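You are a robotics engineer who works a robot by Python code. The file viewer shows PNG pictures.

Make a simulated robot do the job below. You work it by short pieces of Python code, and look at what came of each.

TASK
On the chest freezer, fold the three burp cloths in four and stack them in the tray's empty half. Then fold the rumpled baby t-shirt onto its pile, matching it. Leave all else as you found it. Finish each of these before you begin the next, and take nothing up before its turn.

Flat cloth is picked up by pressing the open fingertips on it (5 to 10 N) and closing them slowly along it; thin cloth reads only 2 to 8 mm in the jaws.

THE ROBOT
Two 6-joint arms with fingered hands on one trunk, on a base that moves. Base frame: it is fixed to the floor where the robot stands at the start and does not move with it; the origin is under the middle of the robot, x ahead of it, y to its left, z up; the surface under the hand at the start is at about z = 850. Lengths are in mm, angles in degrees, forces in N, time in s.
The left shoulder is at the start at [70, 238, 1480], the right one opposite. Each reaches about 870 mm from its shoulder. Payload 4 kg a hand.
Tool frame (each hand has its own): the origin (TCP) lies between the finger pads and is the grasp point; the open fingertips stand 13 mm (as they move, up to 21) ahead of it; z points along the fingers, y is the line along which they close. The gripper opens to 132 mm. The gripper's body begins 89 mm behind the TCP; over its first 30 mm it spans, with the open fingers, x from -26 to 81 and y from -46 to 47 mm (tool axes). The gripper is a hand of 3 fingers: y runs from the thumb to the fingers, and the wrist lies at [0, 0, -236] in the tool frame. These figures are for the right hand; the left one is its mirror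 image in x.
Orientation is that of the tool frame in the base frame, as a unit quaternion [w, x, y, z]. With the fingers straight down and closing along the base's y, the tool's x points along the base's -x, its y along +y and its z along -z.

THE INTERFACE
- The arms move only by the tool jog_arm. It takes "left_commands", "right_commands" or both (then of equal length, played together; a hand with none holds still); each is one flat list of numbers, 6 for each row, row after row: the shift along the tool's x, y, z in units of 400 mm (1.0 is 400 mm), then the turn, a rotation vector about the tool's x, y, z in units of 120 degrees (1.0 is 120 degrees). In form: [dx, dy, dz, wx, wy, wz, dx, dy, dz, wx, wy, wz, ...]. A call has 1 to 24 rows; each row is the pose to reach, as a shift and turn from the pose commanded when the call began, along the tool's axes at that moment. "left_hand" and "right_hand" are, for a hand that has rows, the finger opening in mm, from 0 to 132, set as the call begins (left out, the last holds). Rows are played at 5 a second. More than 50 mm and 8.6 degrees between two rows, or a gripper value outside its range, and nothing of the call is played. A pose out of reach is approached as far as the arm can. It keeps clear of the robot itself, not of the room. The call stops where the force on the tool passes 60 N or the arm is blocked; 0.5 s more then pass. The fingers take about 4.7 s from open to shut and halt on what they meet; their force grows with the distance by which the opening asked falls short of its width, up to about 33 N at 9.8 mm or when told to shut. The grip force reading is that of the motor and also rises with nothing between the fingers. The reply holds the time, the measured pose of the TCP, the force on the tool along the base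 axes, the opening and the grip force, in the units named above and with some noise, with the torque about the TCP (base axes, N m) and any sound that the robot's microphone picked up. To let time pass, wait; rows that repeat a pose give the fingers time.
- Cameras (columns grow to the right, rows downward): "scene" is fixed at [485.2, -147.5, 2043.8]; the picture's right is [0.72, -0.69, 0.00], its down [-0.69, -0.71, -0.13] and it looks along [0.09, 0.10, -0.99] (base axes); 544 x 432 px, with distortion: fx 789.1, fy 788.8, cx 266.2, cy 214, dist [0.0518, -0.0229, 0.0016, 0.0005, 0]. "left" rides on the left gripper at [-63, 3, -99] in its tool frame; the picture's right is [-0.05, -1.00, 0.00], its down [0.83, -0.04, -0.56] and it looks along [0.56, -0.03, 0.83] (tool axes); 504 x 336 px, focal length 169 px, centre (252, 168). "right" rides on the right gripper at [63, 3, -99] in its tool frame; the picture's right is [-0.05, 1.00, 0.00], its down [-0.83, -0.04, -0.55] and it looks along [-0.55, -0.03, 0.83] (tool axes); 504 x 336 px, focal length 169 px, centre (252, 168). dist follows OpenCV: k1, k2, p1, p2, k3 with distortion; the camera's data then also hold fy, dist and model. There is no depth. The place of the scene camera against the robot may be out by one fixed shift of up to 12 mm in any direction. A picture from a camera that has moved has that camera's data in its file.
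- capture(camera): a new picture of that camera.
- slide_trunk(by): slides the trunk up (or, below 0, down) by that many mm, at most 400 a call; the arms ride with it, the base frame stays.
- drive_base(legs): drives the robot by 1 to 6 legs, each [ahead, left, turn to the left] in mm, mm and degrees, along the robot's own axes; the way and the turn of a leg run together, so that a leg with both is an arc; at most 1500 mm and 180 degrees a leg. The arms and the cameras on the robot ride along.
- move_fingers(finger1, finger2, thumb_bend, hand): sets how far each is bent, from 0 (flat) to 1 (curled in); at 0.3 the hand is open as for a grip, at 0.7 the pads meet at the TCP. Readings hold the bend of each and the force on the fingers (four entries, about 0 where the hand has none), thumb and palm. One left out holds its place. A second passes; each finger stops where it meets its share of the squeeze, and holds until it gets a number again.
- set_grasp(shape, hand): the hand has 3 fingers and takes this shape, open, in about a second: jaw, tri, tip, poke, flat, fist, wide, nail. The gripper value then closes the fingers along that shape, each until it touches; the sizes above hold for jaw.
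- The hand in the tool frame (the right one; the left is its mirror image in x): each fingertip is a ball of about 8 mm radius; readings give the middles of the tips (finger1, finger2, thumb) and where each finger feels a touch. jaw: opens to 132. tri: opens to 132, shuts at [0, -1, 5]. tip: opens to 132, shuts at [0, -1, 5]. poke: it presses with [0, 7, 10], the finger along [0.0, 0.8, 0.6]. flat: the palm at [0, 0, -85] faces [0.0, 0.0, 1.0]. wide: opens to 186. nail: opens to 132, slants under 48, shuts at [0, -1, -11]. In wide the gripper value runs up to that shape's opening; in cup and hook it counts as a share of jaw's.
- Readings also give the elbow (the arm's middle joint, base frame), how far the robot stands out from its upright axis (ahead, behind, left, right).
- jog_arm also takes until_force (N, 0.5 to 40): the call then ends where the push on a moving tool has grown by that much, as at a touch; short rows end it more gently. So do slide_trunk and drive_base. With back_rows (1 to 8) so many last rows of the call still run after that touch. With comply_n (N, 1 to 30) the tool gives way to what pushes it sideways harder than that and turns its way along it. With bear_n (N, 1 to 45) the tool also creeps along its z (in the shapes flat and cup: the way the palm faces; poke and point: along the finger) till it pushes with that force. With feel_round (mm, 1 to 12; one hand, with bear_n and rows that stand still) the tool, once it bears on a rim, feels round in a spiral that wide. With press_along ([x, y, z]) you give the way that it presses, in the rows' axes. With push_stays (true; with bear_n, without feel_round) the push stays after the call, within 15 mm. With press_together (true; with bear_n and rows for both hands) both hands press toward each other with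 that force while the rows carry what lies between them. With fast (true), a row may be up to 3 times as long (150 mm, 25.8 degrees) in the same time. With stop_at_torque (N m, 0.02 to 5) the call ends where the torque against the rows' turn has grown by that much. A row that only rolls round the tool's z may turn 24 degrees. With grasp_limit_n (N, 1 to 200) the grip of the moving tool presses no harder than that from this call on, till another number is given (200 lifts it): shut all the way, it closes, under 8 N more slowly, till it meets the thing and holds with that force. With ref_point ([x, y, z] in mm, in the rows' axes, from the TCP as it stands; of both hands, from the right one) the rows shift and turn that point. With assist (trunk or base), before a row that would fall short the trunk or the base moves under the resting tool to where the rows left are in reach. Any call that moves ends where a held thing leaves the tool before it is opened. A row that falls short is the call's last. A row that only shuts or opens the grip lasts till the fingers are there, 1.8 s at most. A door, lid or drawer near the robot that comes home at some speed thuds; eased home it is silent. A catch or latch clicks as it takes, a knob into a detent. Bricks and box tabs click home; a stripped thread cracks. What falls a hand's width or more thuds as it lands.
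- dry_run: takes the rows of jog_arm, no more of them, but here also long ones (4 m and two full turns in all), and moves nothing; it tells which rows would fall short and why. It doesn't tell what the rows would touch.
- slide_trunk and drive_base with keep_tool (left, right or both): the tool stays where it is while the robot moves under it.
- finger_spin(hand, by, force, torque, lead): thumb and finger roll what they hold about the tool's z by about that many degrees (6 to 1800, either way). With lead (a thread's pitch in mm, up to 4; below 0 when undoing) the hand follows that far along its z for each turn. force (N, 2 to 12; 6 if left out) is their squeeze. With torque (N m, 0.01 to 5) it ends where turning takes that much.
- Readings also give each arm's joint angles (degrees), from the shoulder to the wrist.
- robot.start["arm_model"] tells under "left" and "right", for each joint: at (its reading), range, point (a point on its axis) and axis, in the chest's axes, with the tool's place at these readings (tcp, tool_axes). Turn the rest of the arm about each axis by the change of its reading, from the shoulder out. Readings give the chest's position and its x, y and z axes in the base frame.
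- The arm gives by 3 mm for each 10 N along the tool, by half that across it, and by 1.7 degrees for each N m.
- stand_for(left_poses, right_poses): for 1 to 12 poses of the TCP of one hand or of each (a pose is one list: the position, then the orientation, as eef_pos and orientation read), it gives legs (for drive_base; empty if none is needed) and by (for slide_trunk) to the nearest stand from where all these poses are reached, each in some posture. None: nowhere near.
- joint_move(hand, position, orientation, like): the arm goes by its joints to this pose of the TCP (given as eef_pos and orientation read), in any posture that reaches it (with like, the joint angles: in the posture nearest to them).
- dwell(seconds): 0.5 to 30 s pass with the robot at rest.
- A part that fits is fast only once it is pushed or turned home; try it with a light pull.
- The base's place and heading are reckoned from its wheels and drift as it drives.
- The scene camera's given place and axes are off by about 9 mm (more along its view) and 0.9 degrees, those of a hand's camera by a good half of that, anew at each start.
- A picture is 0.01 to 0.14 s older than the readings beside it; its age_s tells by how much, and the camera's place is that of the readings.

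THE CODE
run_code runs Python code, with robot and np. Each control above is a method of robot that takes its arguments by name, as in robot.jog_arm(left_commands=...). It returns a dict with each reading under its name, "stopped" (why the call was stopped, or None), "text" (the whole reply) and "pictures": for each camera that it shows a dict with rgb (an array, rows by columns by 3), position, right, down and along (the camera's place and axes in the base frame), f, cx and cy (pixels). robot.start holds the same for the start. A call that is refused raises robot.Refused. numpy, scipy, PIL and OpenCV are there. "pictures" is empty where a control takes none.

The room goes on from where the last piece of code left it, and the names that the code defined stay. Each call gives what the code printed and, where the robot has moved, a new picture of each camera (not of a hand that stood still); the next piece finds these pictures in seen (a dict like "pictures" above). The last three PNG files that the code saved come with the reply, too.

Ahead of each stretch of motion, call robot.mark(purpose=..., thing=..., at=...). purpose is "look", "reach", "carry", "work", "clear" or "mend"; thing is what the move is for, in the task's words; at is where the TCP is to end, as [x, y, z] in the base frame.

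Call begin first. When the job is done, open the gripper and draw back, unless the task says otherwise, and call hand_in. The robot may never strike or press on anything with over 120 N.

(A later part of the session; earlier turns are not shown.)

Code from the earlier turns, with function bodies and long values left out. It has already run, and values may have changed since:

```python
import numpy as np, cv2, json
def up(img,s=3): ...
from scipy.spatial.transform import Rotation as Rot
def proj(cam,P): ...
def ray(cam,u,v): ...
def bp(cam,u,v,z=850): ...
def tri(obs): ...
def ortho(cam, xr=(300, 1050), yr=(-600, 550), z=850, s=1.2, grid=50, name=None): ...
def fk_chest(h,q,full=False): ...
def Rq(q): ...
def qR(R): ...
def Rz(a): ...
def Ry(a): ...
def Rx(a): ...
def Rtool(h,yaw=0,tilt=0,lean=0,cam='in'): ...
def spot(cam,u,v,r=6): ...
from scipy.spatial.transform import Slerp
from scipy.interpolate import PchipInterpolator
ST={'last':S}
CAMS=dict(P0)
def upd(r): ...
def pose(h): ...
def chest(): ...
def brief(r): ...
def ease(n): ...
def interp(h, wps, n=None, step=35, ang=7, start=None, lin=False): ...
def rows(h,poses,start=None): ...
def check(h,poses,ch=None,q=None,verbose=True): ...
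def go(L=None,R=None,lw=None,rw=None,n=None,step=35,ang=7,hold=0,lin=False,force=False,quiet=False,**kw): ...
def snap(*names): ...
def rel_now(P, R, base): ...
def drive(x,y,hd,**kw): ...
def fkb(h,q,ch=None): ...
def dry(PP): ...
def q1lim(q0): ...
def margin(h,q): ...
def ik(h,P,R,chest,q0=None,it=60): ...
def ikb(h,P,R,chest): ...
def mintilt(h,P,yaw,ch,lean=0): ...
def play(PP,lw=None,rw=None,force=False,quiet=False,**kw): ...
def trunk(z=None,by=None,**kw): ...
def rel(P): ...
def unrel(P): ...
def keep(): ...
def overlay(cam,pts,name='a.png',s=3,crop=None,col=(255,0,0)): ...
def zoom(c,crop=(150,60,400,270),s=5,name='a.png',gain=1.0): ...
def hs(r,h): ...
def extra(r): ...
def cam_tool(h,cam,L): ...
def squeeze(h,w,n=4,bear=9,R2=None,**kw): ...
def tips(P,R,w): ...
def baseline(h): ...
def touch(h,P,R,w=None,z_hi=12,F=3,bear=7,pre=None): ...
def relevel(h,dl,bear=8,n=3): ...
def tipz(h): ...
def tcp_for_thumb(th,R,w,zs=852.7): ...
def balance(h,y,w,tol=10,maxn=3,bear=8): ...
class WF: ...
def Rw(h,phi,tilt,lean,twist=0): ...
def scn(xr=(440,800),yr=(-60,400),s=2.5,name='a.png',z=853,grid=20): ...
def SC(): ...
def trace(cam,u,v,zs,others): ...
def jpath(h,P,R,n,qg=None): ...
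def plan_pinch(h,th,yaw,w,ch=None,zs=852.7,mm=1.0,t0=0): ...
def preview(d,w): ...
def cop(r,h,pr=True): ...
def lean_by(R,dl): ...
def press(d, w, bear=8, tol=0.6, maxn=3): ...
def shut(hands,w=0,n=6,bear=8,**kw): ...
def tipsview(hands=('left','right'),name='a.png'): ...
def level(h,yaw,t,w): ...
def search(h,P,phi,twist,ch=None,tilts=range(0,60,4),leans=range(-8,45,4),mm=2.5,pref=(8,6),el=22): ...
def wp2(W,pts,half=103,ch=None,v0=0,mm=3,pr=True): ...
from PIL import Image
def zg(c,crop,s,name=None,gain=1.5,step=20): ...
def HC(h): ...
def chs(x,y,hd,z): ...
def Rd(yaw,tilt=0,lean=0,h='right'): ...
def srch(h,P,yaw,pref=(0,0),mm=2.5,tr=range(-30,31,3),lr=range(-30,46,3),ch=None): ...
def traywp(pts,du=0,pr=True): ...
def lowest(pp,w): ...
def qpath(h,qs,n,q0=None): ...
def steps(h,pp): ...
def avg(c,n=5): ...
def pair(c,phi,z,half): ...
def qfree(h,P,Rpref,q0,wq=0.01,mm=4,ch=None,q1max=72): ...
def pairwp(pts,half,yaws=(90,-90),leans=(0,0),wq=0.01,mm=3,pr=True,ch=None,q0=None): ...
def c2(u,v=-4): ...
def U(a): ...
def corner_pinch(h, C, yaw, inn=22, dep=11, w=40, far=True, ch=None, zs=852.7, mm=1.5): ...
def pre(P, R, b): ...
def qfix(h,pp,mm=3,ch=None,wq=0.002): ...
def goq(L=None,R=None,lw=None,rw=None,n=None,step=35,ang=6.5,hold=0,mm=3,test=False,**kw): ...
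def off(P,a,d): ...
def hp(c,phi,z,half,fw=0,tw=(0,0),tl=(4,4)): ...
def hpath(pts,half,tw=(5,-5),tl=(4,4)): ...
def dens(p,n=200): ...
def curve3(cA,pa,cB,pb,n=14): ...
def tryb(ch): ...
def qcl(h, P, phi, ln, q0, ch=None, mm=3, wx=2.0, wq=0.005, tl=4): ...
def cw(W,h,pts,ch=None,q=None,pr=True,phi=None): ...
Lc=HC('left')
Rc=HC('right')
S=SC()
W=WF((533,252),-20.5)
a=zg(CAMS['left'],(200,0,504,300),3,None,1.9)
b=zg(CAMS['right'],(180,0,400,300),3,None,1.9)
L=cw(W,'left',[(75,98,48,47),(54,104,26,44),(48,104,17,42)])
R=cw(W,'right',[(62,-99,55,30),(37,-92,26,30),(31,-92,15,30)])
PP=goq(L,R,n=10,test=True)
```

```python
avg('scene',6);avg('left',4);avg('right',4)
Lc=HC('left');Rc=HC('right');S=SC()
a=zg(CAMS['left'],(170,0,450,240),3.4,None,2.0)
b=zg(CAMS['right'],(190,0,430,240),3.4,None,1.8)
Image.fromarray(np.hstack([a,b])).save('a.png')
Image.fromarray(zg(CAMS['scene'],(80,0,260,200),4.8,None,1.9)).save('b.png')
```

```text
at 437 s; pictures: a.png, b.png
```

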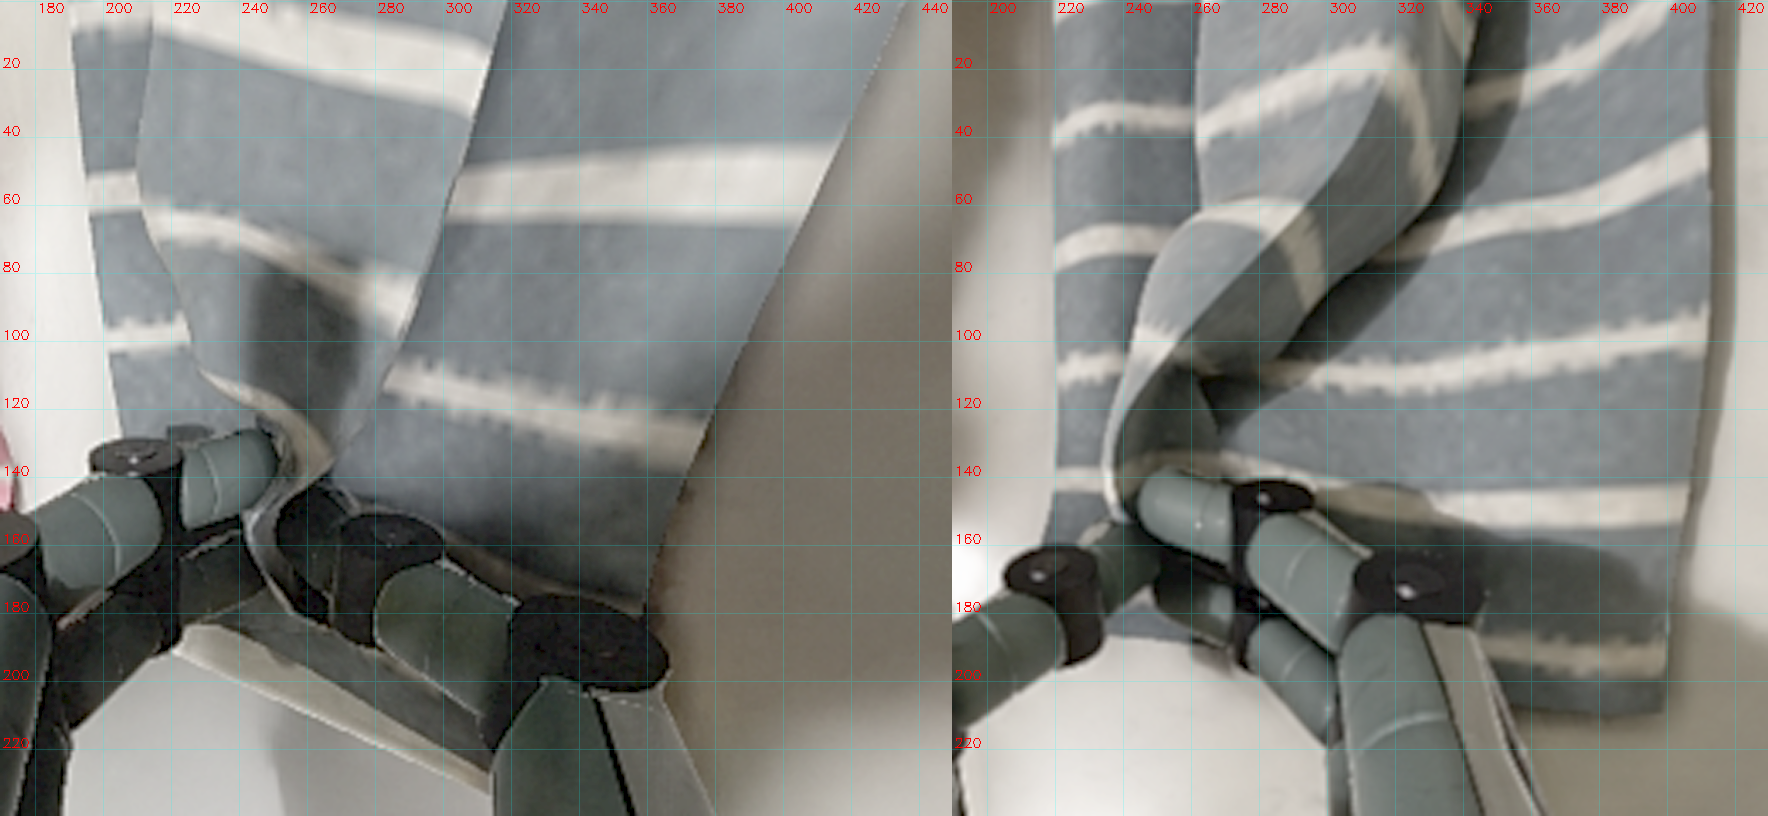

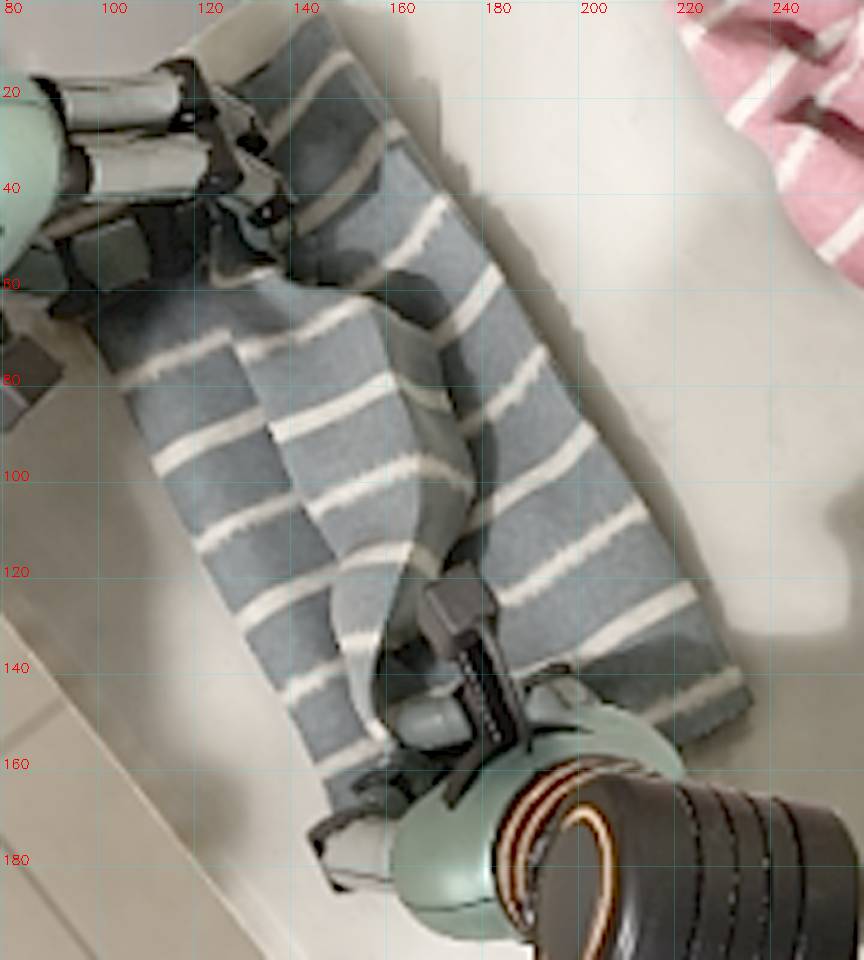

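```python
W=WF((530,258),-16.5)
def T(nm,*obs):
    P,e=tri(list(obs)); print(nm,P.round(),W.inv(P).round(),np.round(e,1)); return P
T('5 hem',(S,121,114),(Rc,220,-0+0)) if False else None
T('5 ridge',(S,143,106),(Rc,261,39));T('5 top',(S,167,96),(Rc,318,15));T('5 end',(S,177,101),(Rc,331,57))
T('6 top',(S,165,114),(Rc,288,61));T('6 end',(S,170,120),(Rc,297,88))
T('6 hem',(S,130,131),(Rc,219,39));T('7 hem',(S,139,145),(Rc,220,75));T('8 hem',(S,146,160),(Rc,221,109))
T('9 fold',(S,233,140),(Rc,400,193));T('8 fold',(S,224,122),(Rc,406,147));T('7 fold',(S,214,104),(Rc,412,95));T('6 fold',(S,204,88),(Rc,412,43))
T('3 ridge',(S,129,73),(Lc,290,92));T('3 end',(S,156,62),(Lc,211,62));T('4 ridge',(S,136,90),(Lc,311,24))
for nm,c,p in [('hem r',Rc,(219,39)),('hem r',Rc,(220,75)),('hem r',Rc,(221,109)),('hem r',Rc,(220,141)),('hem l',Lc,(410,52)),('hem l',Lc,(373,131)),('hem l',Lc,(359,177))]:
    print(nm,W.inv(bp(c,*p,854)).round())
for nm,c,p in [('fold r',Rc,(400,193)),('fold r',Rc,(406,147)),('fold r',Rc,(412,95)),('fold r',Rc,(412,43)),('fold l',Lc,(191,5)),('fold l',Lc,(195,57)),('fold l',Lc,(200,99))]:
    print(nm,W.inv(bp(c,*p,860)).round())
for p in [(104,80),(112,97),(121,114),(130,131),(139,145),(146,160)]: print('hem s',W.inv(bp(S,*p,853)).round())
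for p in [(152,10),(163,25),(172,40),(183,55),(193,72),(204,88),(214,104),(224,122),(233,140)]: print('fold s',W.inv(bp(S,*p,860)).round())
```

```text
5 ridge [561. 240. 862.] [ 35.  -9. 862.] [0.9 0.9]
5 top [594. 221. 884.] [ 72. -18. 884.] [3. 3.]
5 end [606. 215. 845.] [ 85. -19. 845.] [1.4 1.4]
6 top [571. 196. 901.] [ 57. -47. 901.] [2.7 2.7]
6 end [574. 191. 877.] [ 61. -51. 877.] [1.5 1.5]
6 hem [529. 221. 894.] [  9. -36. 894.] [10.7 10.7]
7 hem [523. 201. 890.] [ 10. -57. 890.] [12.5 12.5]
8 hem [513. 188. 862.] [  3. -72. 862.] [14.6 14.6]
9 fold [625. 108. 844.] [ 134. -117.  844.] [1.4 1.4]
8 fold [636. 139. 843.] [135. -84. 843.] [0.7 0.7]
7 fold [645. 171. 846.] [135. -51. 846.] [0.6 0.6]
6 fold [650. 201. 850.] [131. -21. 850.] [2.1 2.1]
3 ridge [583. 294. 864.] [ 40.  50. 864.] [2. 2.]
3 end [622. 271. 883.] [ 84.  38. 883.] [1.1 1.1]
4 ridge [572. 267. 859.] [ 38.  21. 859.] [0.9 0.9]
hem r [ -2.   1. 854.]
hem r [ -1. -27. 854.]
hem r [ -0. -54. 854.]
hem r [ -1. -80. 854.]
hem l [ -3.  33. 854.]
hem l [ -1.  65. 854.]
hem l [ -2.  90. 854.]
fold r [ 124. -115.  860.]
fold r [126. -86. 860.]
fold r [127. -55. 860.]
fold r [125. -24. 860.]
fold l [139.   0. 860.]
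fold l [139.  34. 860.]
fold l [136.  67. 860.]
hem s [  0.  59. 853.]
hem s [ -1.  29. 853.]
hem s [ -0.  -1. 853.]
hem s [ -0. -32. 853.]
hem s [  2. -58. 853.]
hem s [  2. -84. 853.]
fold s [116. 124. 860.]
fold s [121.  94. 860.]
fold s [122.  66. 860.]
fold s [127.  36. 860.]
fold s [128.   5. 860.]
fold s [132. -26. 860.]
fold s [134. -55. 860.]
fold s [135. -88. 860.]
fold s [ 134. -119.  860.]
at 437 s; pictures: none, as the robot has not moved
```

```python
def gsync(L,R,n,test=False,**kw):
    # both hands pass their waypoints together
    PP={}
    for h,w_ in (('left',L),('right',R)):
        pts=[pose(h)]+list(w_); PP[h]=pts
    d=np.r_[0,np.cumsum([max(np.linalg.norm(PP[h][i+1][0]-PP[h][i][0]) for h in PP)+1e-3 for i in range(len(L))])]
    out={}
    for h,pts in PP.items():
        f=PchipInterpolator(d,np.array([p for p,_ in pts])); sl=Slerp(d,Rot.from_matrix([r_ for _,r_ in pts]))
        pp=[(f(min(t,1)*d[-1]),sl(min(t,1)*d[-1]).as_matrix()) for t in ease(n)]
        out[h],dev=qfix(h,pp,3)
    print('dist',[round(np.linalg.norm(a[0]-b[0])) for a,b in zip(out['left'],out['right'])],steps('left',out['left']),steps('right',out['right']),'low',round(lowest(out['left'],4)),round(lowest(out['right'],4)))
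    if test: return out
    return play(out,**kw)
from scipy.spatial.transform import Slerp
L=cw(W,'left',[(82,96,42,45),(108,96,60,48),(95,96,40,45),(83,96,22,43)])
R=cw(W,'right',[(58,-98,47,30),(92,-98,68,30),(73,-98,45,30),(58,-98,26,30)])
robot.mark(purpose='mend',thing='blue burp cloth: centre the first fold',at=[597,238,877])
r=gsync(L,R,16)
avg('scene',4);avg('left',2);avg('right',2)
scn(xr=(420,800),yr=(20,400),s=2.5)
```

```text
l [636. 327. 895.] 0.0 [38, -11, 0, 42, 32, -57, -59] z [ 0.71 -0.07 -0.71] x [ 0.   1.  -0.1]
l [661. 319. 913.] 0.0 [42, -13, 0, 37, 35, -54, -60] z [ 0.74 -0.07 -0.67] x [ 0.   1.  -0.1]
l [648. 323. 893.] 0.0 [42, -12, 0, 35, 33, -54, -60] z [ 0.71 -0.07 -0.71] x [ 0.   1.  -0.1]
l [637. 326. 875.] 0.0 [42, -11, 0, 33, 32, -53, -61] z [ 0.68 -0.07 -0.73] x [ 0.    1.   -0.09]
r [558. 148. 900.] 0.3 [3, -7, 0, 102, 16, -87, 53] z [-0.12  0.47 -0.87] x [-0.    0.88  0.48]
r [590. 138. 921.] 0.2 [7, -7, 0, 103, 9, -91, 55] z [-0.03  0.42 -0.91] x [-0.    0.91  0.42]
r [572. 143. 898.] 0.3 [5, -7, 0, 101, 12, -87, 54] z [-0.08  0.45 -0.89] x [-0.    0.89  0.45]
r [558. 148. 879.] 0.3 [3, -7, 0, 99, 15, -83, 52] z [-0.11  0.47 -0.87] x [-0.    0.88  0.47]
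dist [196, 196, 196, 196, 196, 195, 195, 195, 195, 195, 195, 195, 195, 196, 196, 196] (np.float64(10.6), np.float64(1.1)) (np.float64(13.4), np.float64(1.8)) low 855 855
NOTE ["left joints allow a turn about the tool's z of: [110.0, -230.0]", "right joints allow a turn about the tool's z of: [120.0, -220.0]"]
t 440.4 stopped None
  left [637.2, 326.2, 874.6] F [0.0, -0.4, 0.2] w 4.6 gf 6.5 q [39.5, -11.4, 0.0, 38.1, 31.3, -54.9, -59.9]
  right [556.8, 147.7, 874.8] F [-0.2, 0.7, 0.6] w 3.0 gf 14.8 q [2.4, -7.5, 0.0, 99.2, 14.7, -83.3, 52.2]
at 440 s; pictures: scene, right, left, a.png
```

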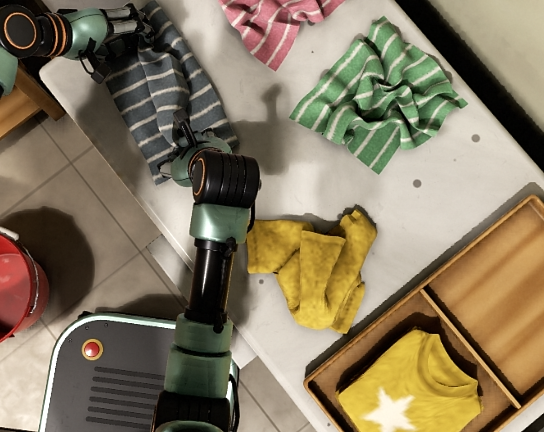

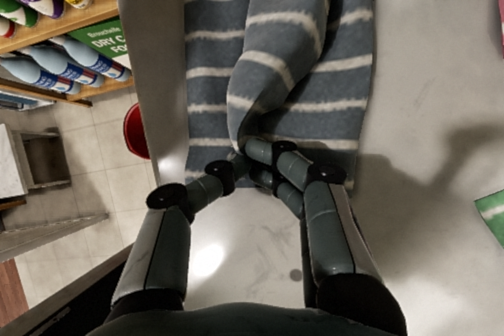

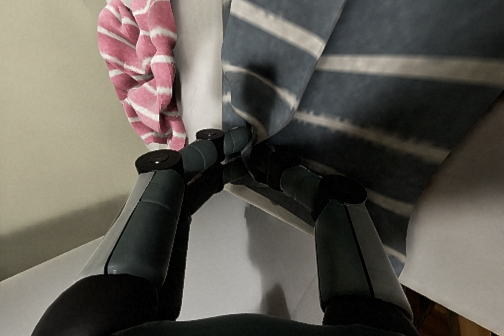

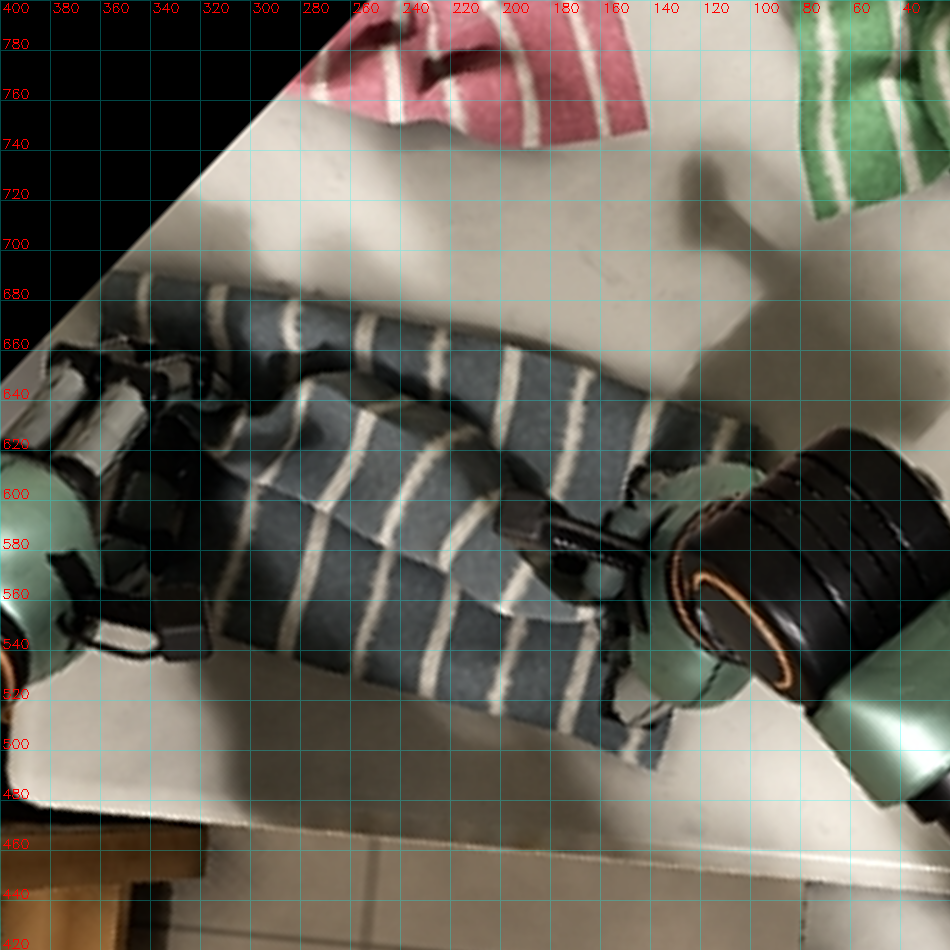

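```python
robot.mark(purpose='clear',thing='blue burp cloth',at=[590,238,915])
PL,RL=pose('left');PR,RR=pose('right')
e1=np.r_[U(W.phi)[:2],0]
PP={'left':[(PL+[0,0,z]-e1*d,RL) for z,d in [(2,0),(4,0),(6,0),(8,0),(10,1),(12,2),(18,6),(28,12),(38,17),(42,20)]],
    'right':[(PR+[0,0,z],RR) for z in (1,3,5,6,7,8,14,26,38,42)]}
r=play(PP,30,30)
avg('scene',4);avg('left',2);avg('right',2)
scn(xr=(420,800),yr=(20,400),s=2.5)
```

```text
NOTE ["left joints allow a turn about the tool's z of: [110.0, -220.0]", "right joints allow a turn about the tool's z of: [110.0, -220.0]"]
t 442.8 stopped None
  left [617.9, 332.0, 917.5] F [0.0, -0.2, 0.0] w 29.3 gf 0.2 q [32.9, -11.2, 0.0, 57.3, 27.5, -66.5, -53.8]
  right [556.4, 147.4, 917.4] F [-0.2, 0.8, 0.0] w 30.2 gf 0.1 q [3.6, -8.5, 0.0, 105.6, 13.6, -90.6, 54.0]
at 443 s; pictures: scene, right, left, a.png
```

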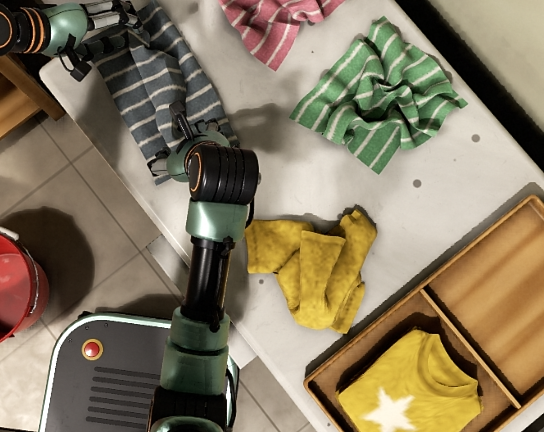

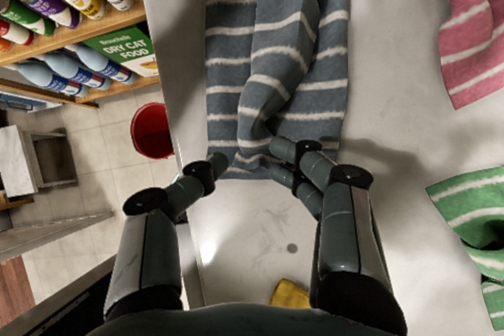

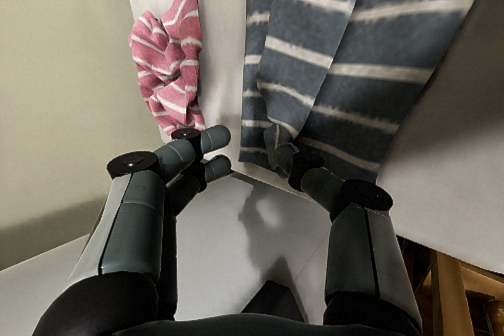

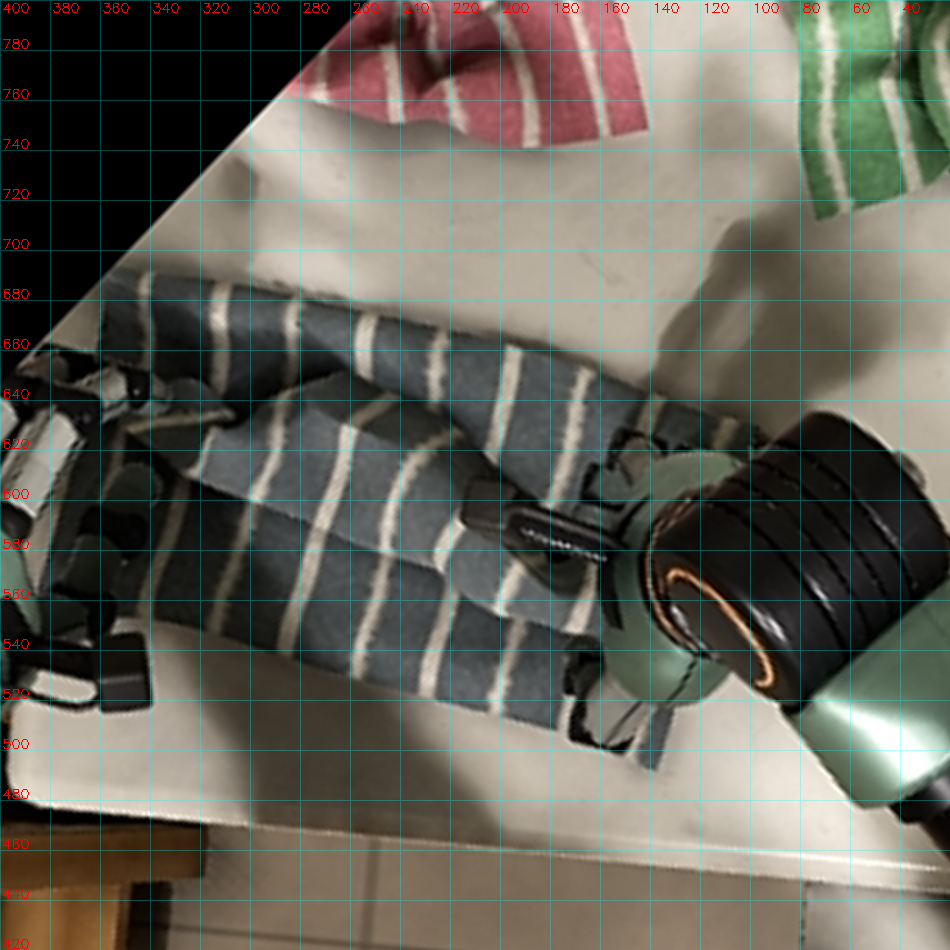

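```python
avg('scene',6);avg('left',5);avg('right',5)
Lc=HC('left');Rc=HC('right');S=SC()
a=zg(CAMS['left'],(220,0,400,200),4.6,None,2.0,10)
b=zg(CAMS['right'],(190,0,370,200),4.6,None,1.8,10)
Image.fromarray(np.hstack([a,b])).save('a.png')
Image.fromarray(zg(CAMS['scene'],(80,0,260,200),4.8,None,1.9)).save('b.png')
```

```text
at 443 s; pictures: a.png, b.png
```

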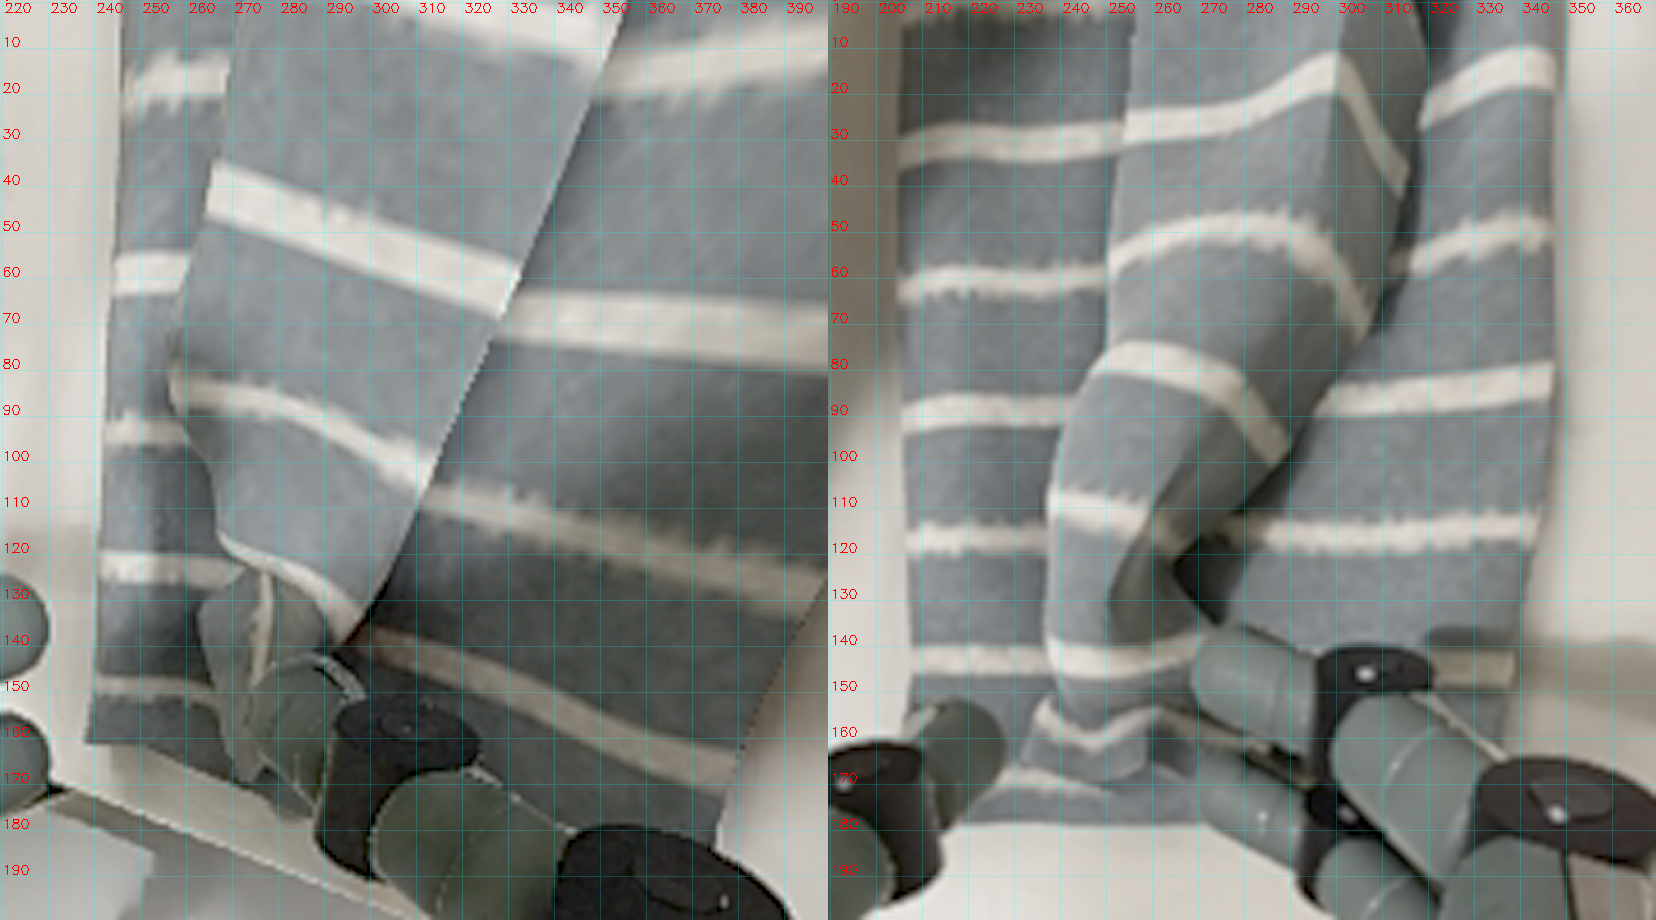

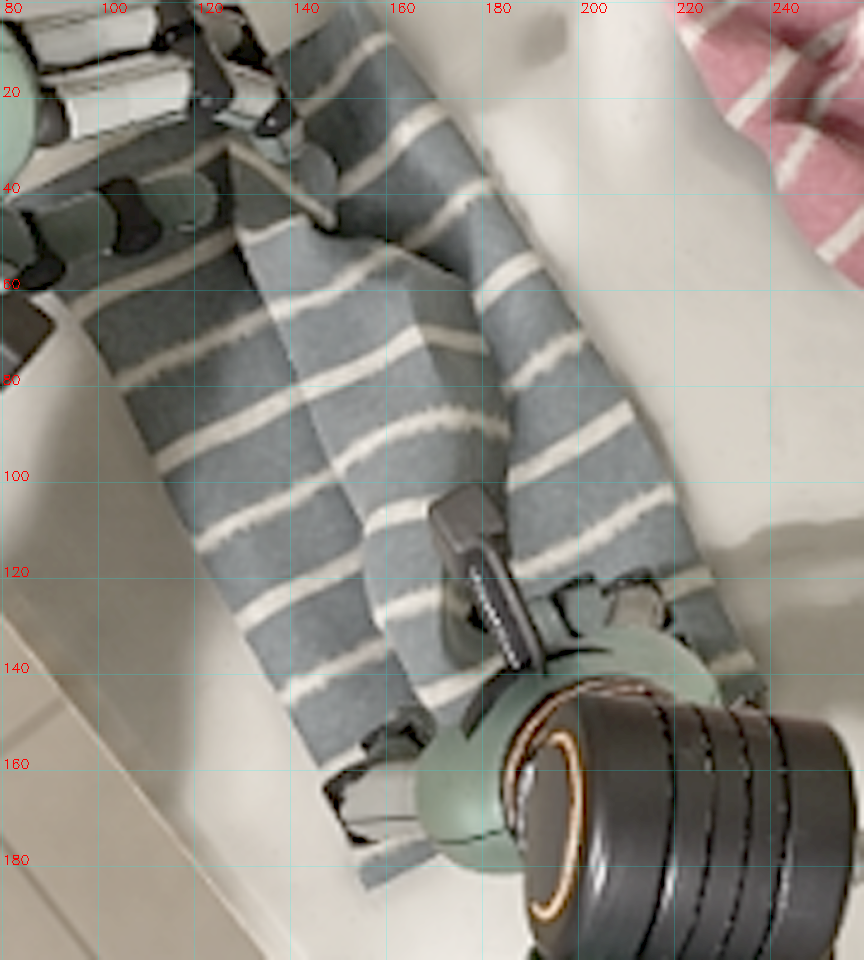

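```python
T('4 ridge',(S,143,82),(Rc,254,27));T('4 top',(S,167,69),(Rc,300,15));T('4 end',(S,181,71),(Rc,314,39))
T('5 ridge',(S,149,98),(Rc,252,56));T('5 end',(S,185,89),(Rc,306,69))
T('6 ridge',(S,156,109),(Rc,249,78));T('7 ridge',(S,158,128),(Rc,238,110));T('8 ridge',(S,167,145),(Rc,238,142))
T('3 ridge',(S,136,65),(Lc,313,102));T('3 end',(S,160,52),(Lc,257,84));T('2 ridge',(S,130,49),(Lc,295,137));T('2 end',(S,144,46),(Lc,267,117));T('1 end',(S,149,46),(Lc,277,124))
for nm,p in [('6 end',(288,99)),('7 end',(265,116)),('pocket',(265,126)),('8',(270,141)),('9 ridge',(236,156)),('9',(283,163))]:
    print(nm,[W.inv(bp(Rc,*p,z)).round().tolist() for z in (860,875,890)])
for p in [(207,35),(207,62),(207,89),(208,117),(209,144),(228,178),(346,15),(346,50),(347,83),(343,114),(338,145)]: print(p,W.inv(bp(Rc,*p,855)).round())
```

```text
4 ridge [587. 266. 866.] [ 52.  24. 866.] [0.1 0.1]
4 top [625. 253. 877.] [ 93.  22. 877.] [1.2 1.2]
4 end [643. 247. 845.] [112.  21. 845.] [1.8 1.8]
5 ridge [577. 241. 869.] [ 50.  -3. 869.] [1. 1.]
5 end [628. 221. 847.] [104.  -8. 847.] [1.7 1.7]
6 ridge [570. 214. 891.] [ 51. -31. 891.] [0.2 0.2]
7 ridge [553. 195. 880.] [ 40. -54. 880.] [1.2 1.2]
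8 ridge [545. 168. 874.] [ 40. -82. 874.] [1.6 1.6]
3 ridge [600. 298. 858.] [ 56.  58. 858.] [2.2 2.2]
3 end [637. 279. 882.] [ 97.  51. 882.] [2.1 2.1]
2 ridge [609. 322. 871.] [ 58.  84. 871.] [4.7 4.7]
2 end [626. 304. 886.] [ 79.  71. 886.] [3.9 3.9]
1 end [637. 312. 856.] [ 87.  82. 856.] [6.1 6.1]
6 end [[85.0, -39.0, 860.0], [84.0, -43.0, 875.0], [83.0, -48.0, 890.0]]
7 end [[63.0, -55.0, 860.0], [64.0, -58.0, 875.0], [65.0, -61.0, 890.0]]
pocket [[63.0, -64.0, 860.0], [64.0, -67.0, 875.0], [65.0, -69.0, 890.0]]
8 [[68.0, -79.0, 860.0], [69.0, -80.0, 875.0], [69.0, -81.0, 890.0]]
9 ridge [[34.0, -95.0, 860.0], [37.0, -94.0, 875.0], [40.0, -94.0, 890.0]]
9 [[82.0, -101.0, 860.0], [81.0, -100.0, 875.0], [80.0, -99.0, 890.0]]
(207, 35) [  3.  28. 855.]
(207, 62) [  2.   2. 855.]
(207, 89) [  1. -25. 855.]
(208, 117) [  2. -53. 855.]
(209, 144) [  2. -82. 855.]
(228, 178) [  23. -119.  855.]
(346, 15) [135.  34. 855.]
(346, 50) [137.   4. 855.]
(347, 83) [140. -25. 855.]
(343, 114) [138. -54. 855.]
(338, 145) [135. -83. 855.]
at 443 s; pictures: none, as the robot has not moved
```

```python
for hd in (37.8,44):
    ch=chs(90,-72,hd,1365); print(hd)
    cw(W,'right',[(60,-65,22,-15),(-10,-65,22,-15),(-10,20,22,-15),(80,55,22,-15),(-10,55,22,-15),(-10,100,22,-15)],ch)
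```

```text
37.8
r [569. 179. 875.] 0.0 [27, -9, 0, 68, 10, -101, 60] z [-0.31  0.07 -0.95] x [-0.    1.    0.08]
r [502. 199. 875.] 0.1 [30, -10, 0, 58, 23, -105, 63] z [-0.57  0.01 -0.82] x [-0.    1.    0.01]
r [526. 280. 875.] 0.1 [48, -15, 0, 28, 16, -87, 63] z [-0.46  0.04 -0.89] x [0.   1.   0.05]
r [622. 288. 875.] 0.1 [50, -12, 0, 28, 7, -74, 61] z [-0.19  0.19 -0.96] x [0.   0.98 0.19]
r [536. 314. 875.] 0.1 [48, -14, 0, 28, 21, -78, 57] z [-0.46  0.2  -0.87] x [0.   0.97 0.22]
r [549. 357. 875.] 0.3 [46, -14, 0, 28, 30, -65, 46] z [-0.45  0.43 -0.78] x [0.   0.87 0.49]
44
r [569. 179. 875.] 0.0 [21, -3, 0, 78, 12, -103, 64] z [-0.26  0.07 -0.96] x [-0.    1.    0.08]
r [502. 199. 875.] 0.1 [16, -7, 0, 82, 19, -103, 65] z [-0.41  0.12 -0.9 ] x [0.   0.99 0.13]
r [526. 280. 875.] 0.0 [37, -11, 0, 51, 12, -95, 68] z [-0.37  0.03 -0.93] x [-0.    1.    0.03]
r [622. 288. 875.] 0.0 [51, -6, 0, 28, 11, -81, 63] z [-0.25  0.09 -0.96] x [0.   1.   0.09]
r [536. 314. 875.] 0.0 [45, -14, 0, 37, 8, -87, 70] z [-0.3   0.03 -0.95] x [-0.    1.    0.04]
r [549. 357. 875.] 0.0 [50, -15, 0, 28, 7, -75, 69] z [-0.24  0.16 -0.96] x [0.   0.99 0.16]
at 443 s; pictures: none, as the robot has not moved
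```

```python
print(ST['last']['right_fingertips'])
def fpose(h,Pt,phi,ln,w,q,ch=None,dz=6.0,which=1):
    # pose whose finger-tip midpoint (which=1) or thumb (-1) is at Pt
    P=np.array(Pt,float)
    for i in range(3):
        q,p,r_=qcl(h,P,phi,ln,q,ch,tl=0); P=np.array(Pt)-r_@np.array([0,which*(w/2+8.5),dz])
    return P,r_,q
q=np.array(ST['last']['right_joint angles']); Rw_=[]
for a,b,z in [(98,-62,915),(98,-60,885),(96,-60,871)]:
    P,r_,q=fpose('right',W.p(a,b,z),W.phi,-18,56,q); Rw_.append((P,r_)); print(P.round(),(Rz(-W.phi)@r_[:,2]).round(2),q.round(),tips(P,r_,56)[:,2].round())
PL,RL=pose('left')
L=[(PL+[-25,10,35],RL),(np.array([560,350,985.]),RL),(np.array([555,350,995.]),RL)]
print(ikb('left',*L[-1],chest()))
robot.mark(purpose='reach',thing='blue burp cloth: the turned-back flap',at=[float(x) for x in Rw_[-1][0].round()])
r=gsync(L,Rw_,10,rw=56)
print(ST['last']['right_fingertips'])
avg('scene',2);avg('left',2);avg('right',3)
Image.fromarray(zg(CAMS['right'],(170,0,400,220),4,None,1.8)).save('a.png')
```

```text
[[11.9, 22.5, 5.0], [-12.5, 23.2, 5.4], [-0.5, -24.4, 4.4]]
[575. 180. 932.] [-0.31 -0.   -0.95] [  33.  -10.    0.   69.    8. -112.   63.] [916. 916. 939.]
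[575. 182. 902.] [-0.31 -0.   -0.95] [  33.  -10.    0.   64.    8. -106.   62.] [886. 886. 909.]
[573. 183. 888.] [-0.31 -0.   -0.95] [  32.  -10.    0.   62.    8. -104.   61.] [872. 872. 895.]
(4.286303185630702, array([ 26.00517218,  -7.39514502,   0.        ,  82.63744423,
        29.05860937, -84.45576804, -46.96329406]))
dist [187, 178, 169, 164, 166, 171, 179, 187, 194, 200] (np.float64(13.9), np.float64(0.0)) (np.float64(11.7), np.float64(8.6)) low 905 872
NOTE ["left joints allow a turn about the tool's z of: [120.0, -210.0]", "right joints allow a turn about the tool's z of: [110.0, -230.0]"]
t 445.3 stopped None
  left [555.3, 350.4, 994.7] F [-0.3, -0.2, 0.0] w 29.3 gf 0.0 q [25.3, -7.1, 0.0, 84.3, 29.2, -84.9, -46.5]
  right [573.0, 182.6, 887.6] F [0.3, 0.6, -0.1] w 55.7 gf 0.1 q [31.7, -10.2, 0.0, 63.6, 6.8, -104.7, 61.1]
[[11.8, 36.1, 4.5], [-11.9, 36.2, 4.7], [0.6, -36.9, 3.5]]
at 445 s; pictures: scene, right, left, a.png
```

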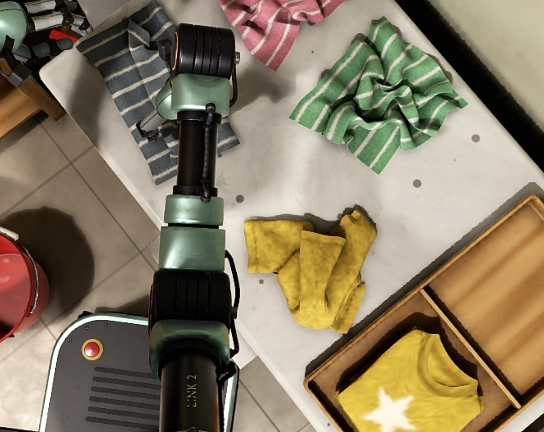

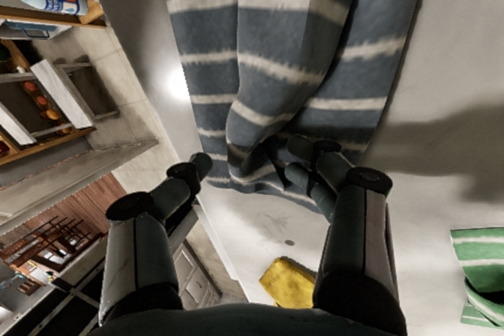

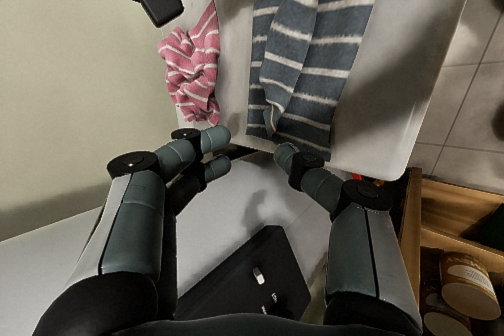

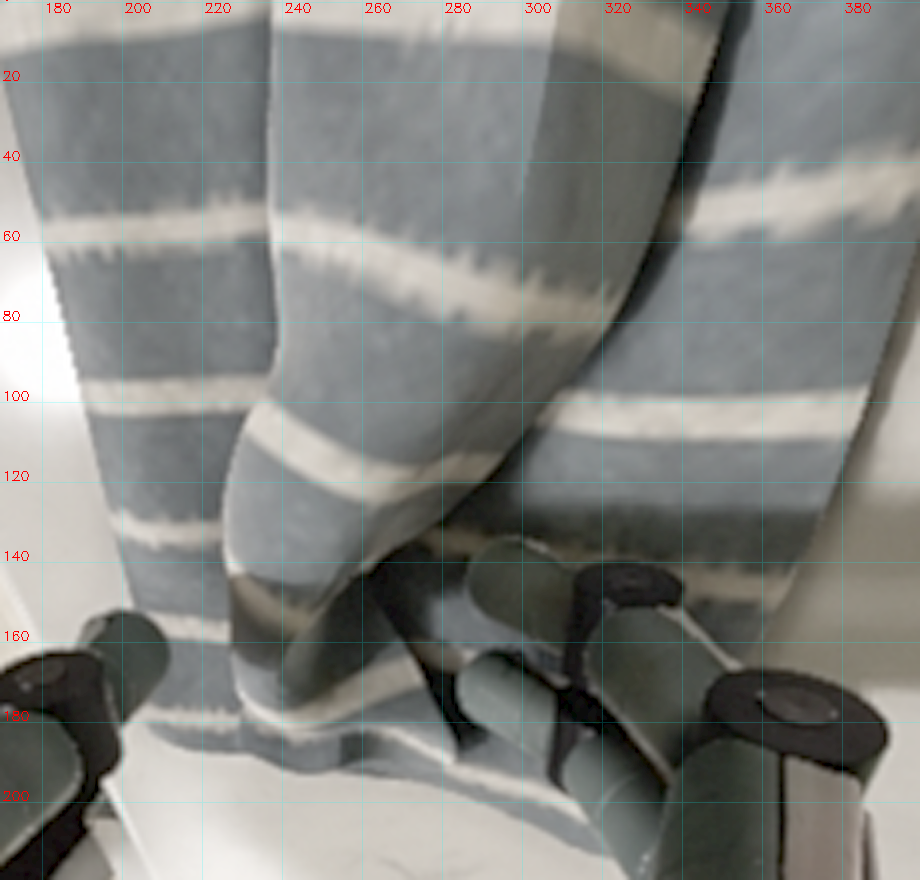

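```python
def sweep(h,W,pts,ln,w,n,dz=4.6,**kw):
    q=np.array(ST['last'][h+'_joint angles']); o=[]
    for pt in pts:
        a,b,z=pt[:3]
        P,r_,q=fpose(h,W.p(a,b,z),W.phi,pt[3] if len(pt)>3 else ln,w,q,dz=dz); o.append((P,r_)); print(P.round(),(Rz(-W.phi)@r_[:,2]).round(2),q.round(),tips(P,r_,w)[:,2].round())
    pp,dev=qfix(h,interp(h,o,n),3); print(steps(h,pp),max(dev),'low',lowest(pp,w).round(1))
    return pp
pp=sweep('right',W,[(88,-60,868),(60,-60,868),(30,-60,868),(0,-60,869),(-15,-60,874)],-20,56,14)
robot.mark(purpose='work',thing='blue burp cloth: turn the flap over',at=[float(x) for x in pp[-1][0].round()])
r=play({'right':pp})
avg('scene',3);avg('left',2);avg('right',3)
scn(xr=(420,800),yr=(20,400),s=2.5)
```

```text
[566. 185. 885.] [-0.34 -0.   -0.94] [  32.   -9.    0.   61.   10. -104.   62.] [867. 867. 893.]
[541. 192. 888.] [-0.42 -0.01 -0.91] [  32.  -10.    0.   61.   13. -106.   63.] [867. 868. 899.]
[515. 201. 891.] [-0.53 -0.03 -0.85] [  33.  -11.    0.   57.   19. -107.   65.] [867. 868. 907.]
[489. 210. 895.] [-0.62 -0.08 -0.78] [  36.  -11.    0.   50.   23. -108.   68.] [867. 870. 914.]
[476. 217. 901.] [-0.65 -0.14 -0.75] [  40.  -12.    0.   42.   24. -109.   71.] [871. 876. 921.]
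(np.float64(11.0), np.float64(2.4)) 0 low 858.9
NOTE ["right joints allow a turn about the tool's z of: [100.0, -240.0]"]
t 448.5 stopped None
  left [555.2, 350.5, 994.7] F [-0.4, -0.5, -0.1] w 29.3 gf 0.1 q [25.3, -7.1, 0.0, 84.4, 29.2, -84.9, -46.5]
  right [477.0, 216.9, 900.5] F [0.2, 1.2, 0.4] w 55.7 gf 0.0 q [39.0, -12.7, 0.0, 44.1, 23.4, -109.7, 71.4]
at 449 s; pictures: scene, right, a.png
```

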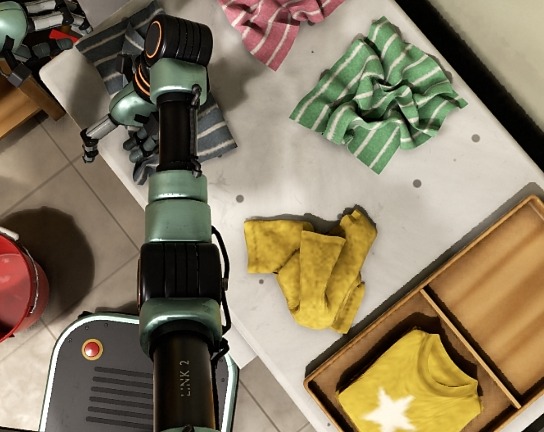

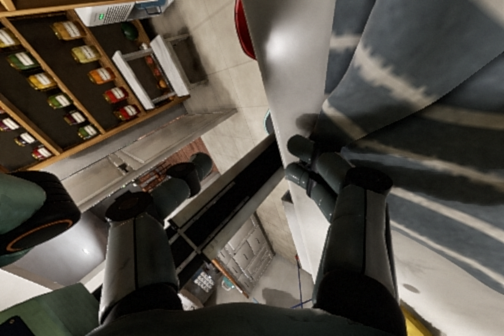

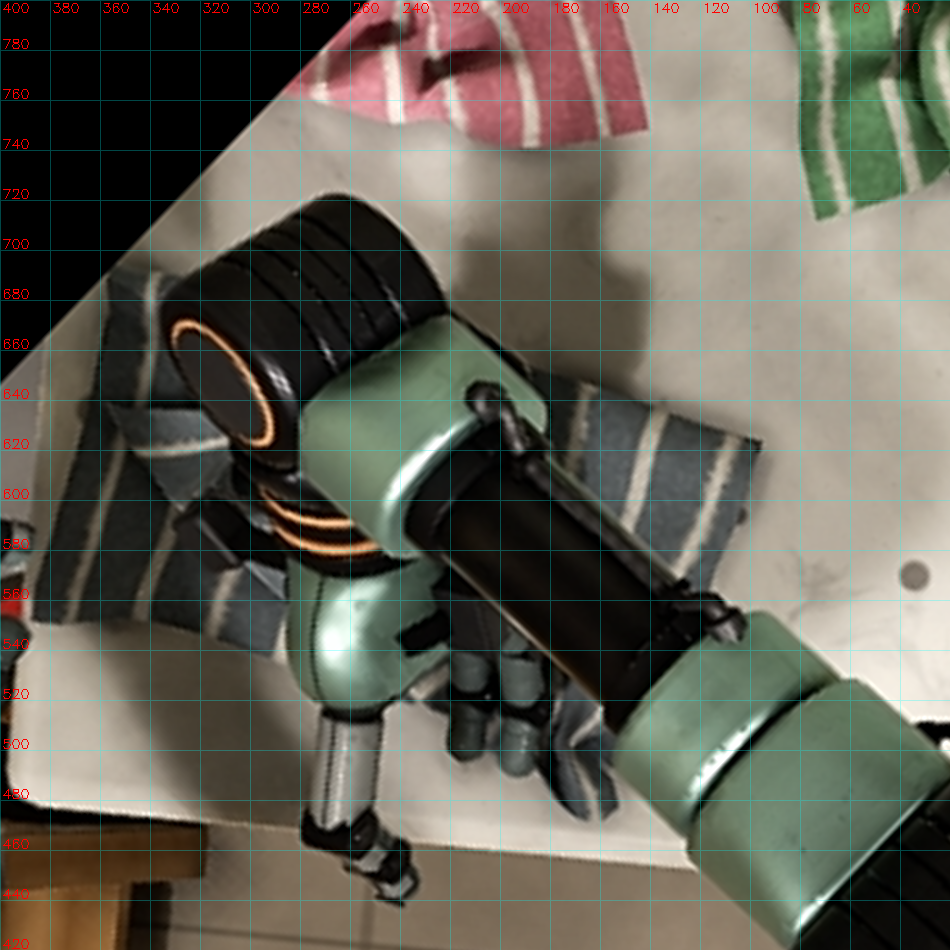

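```python
avg('left',5);avg('scene',5)
a=zg(CAMS['left'],(220,0,400,180),5,None,2.0,10)
b=zg(CAMS['scene'],(60,0,240,180),5,None,2.0,10)
Image.fromarray(np.hstack([a,b])).save('a.png')
```

```text
at 449 s; pictures: a.png
```

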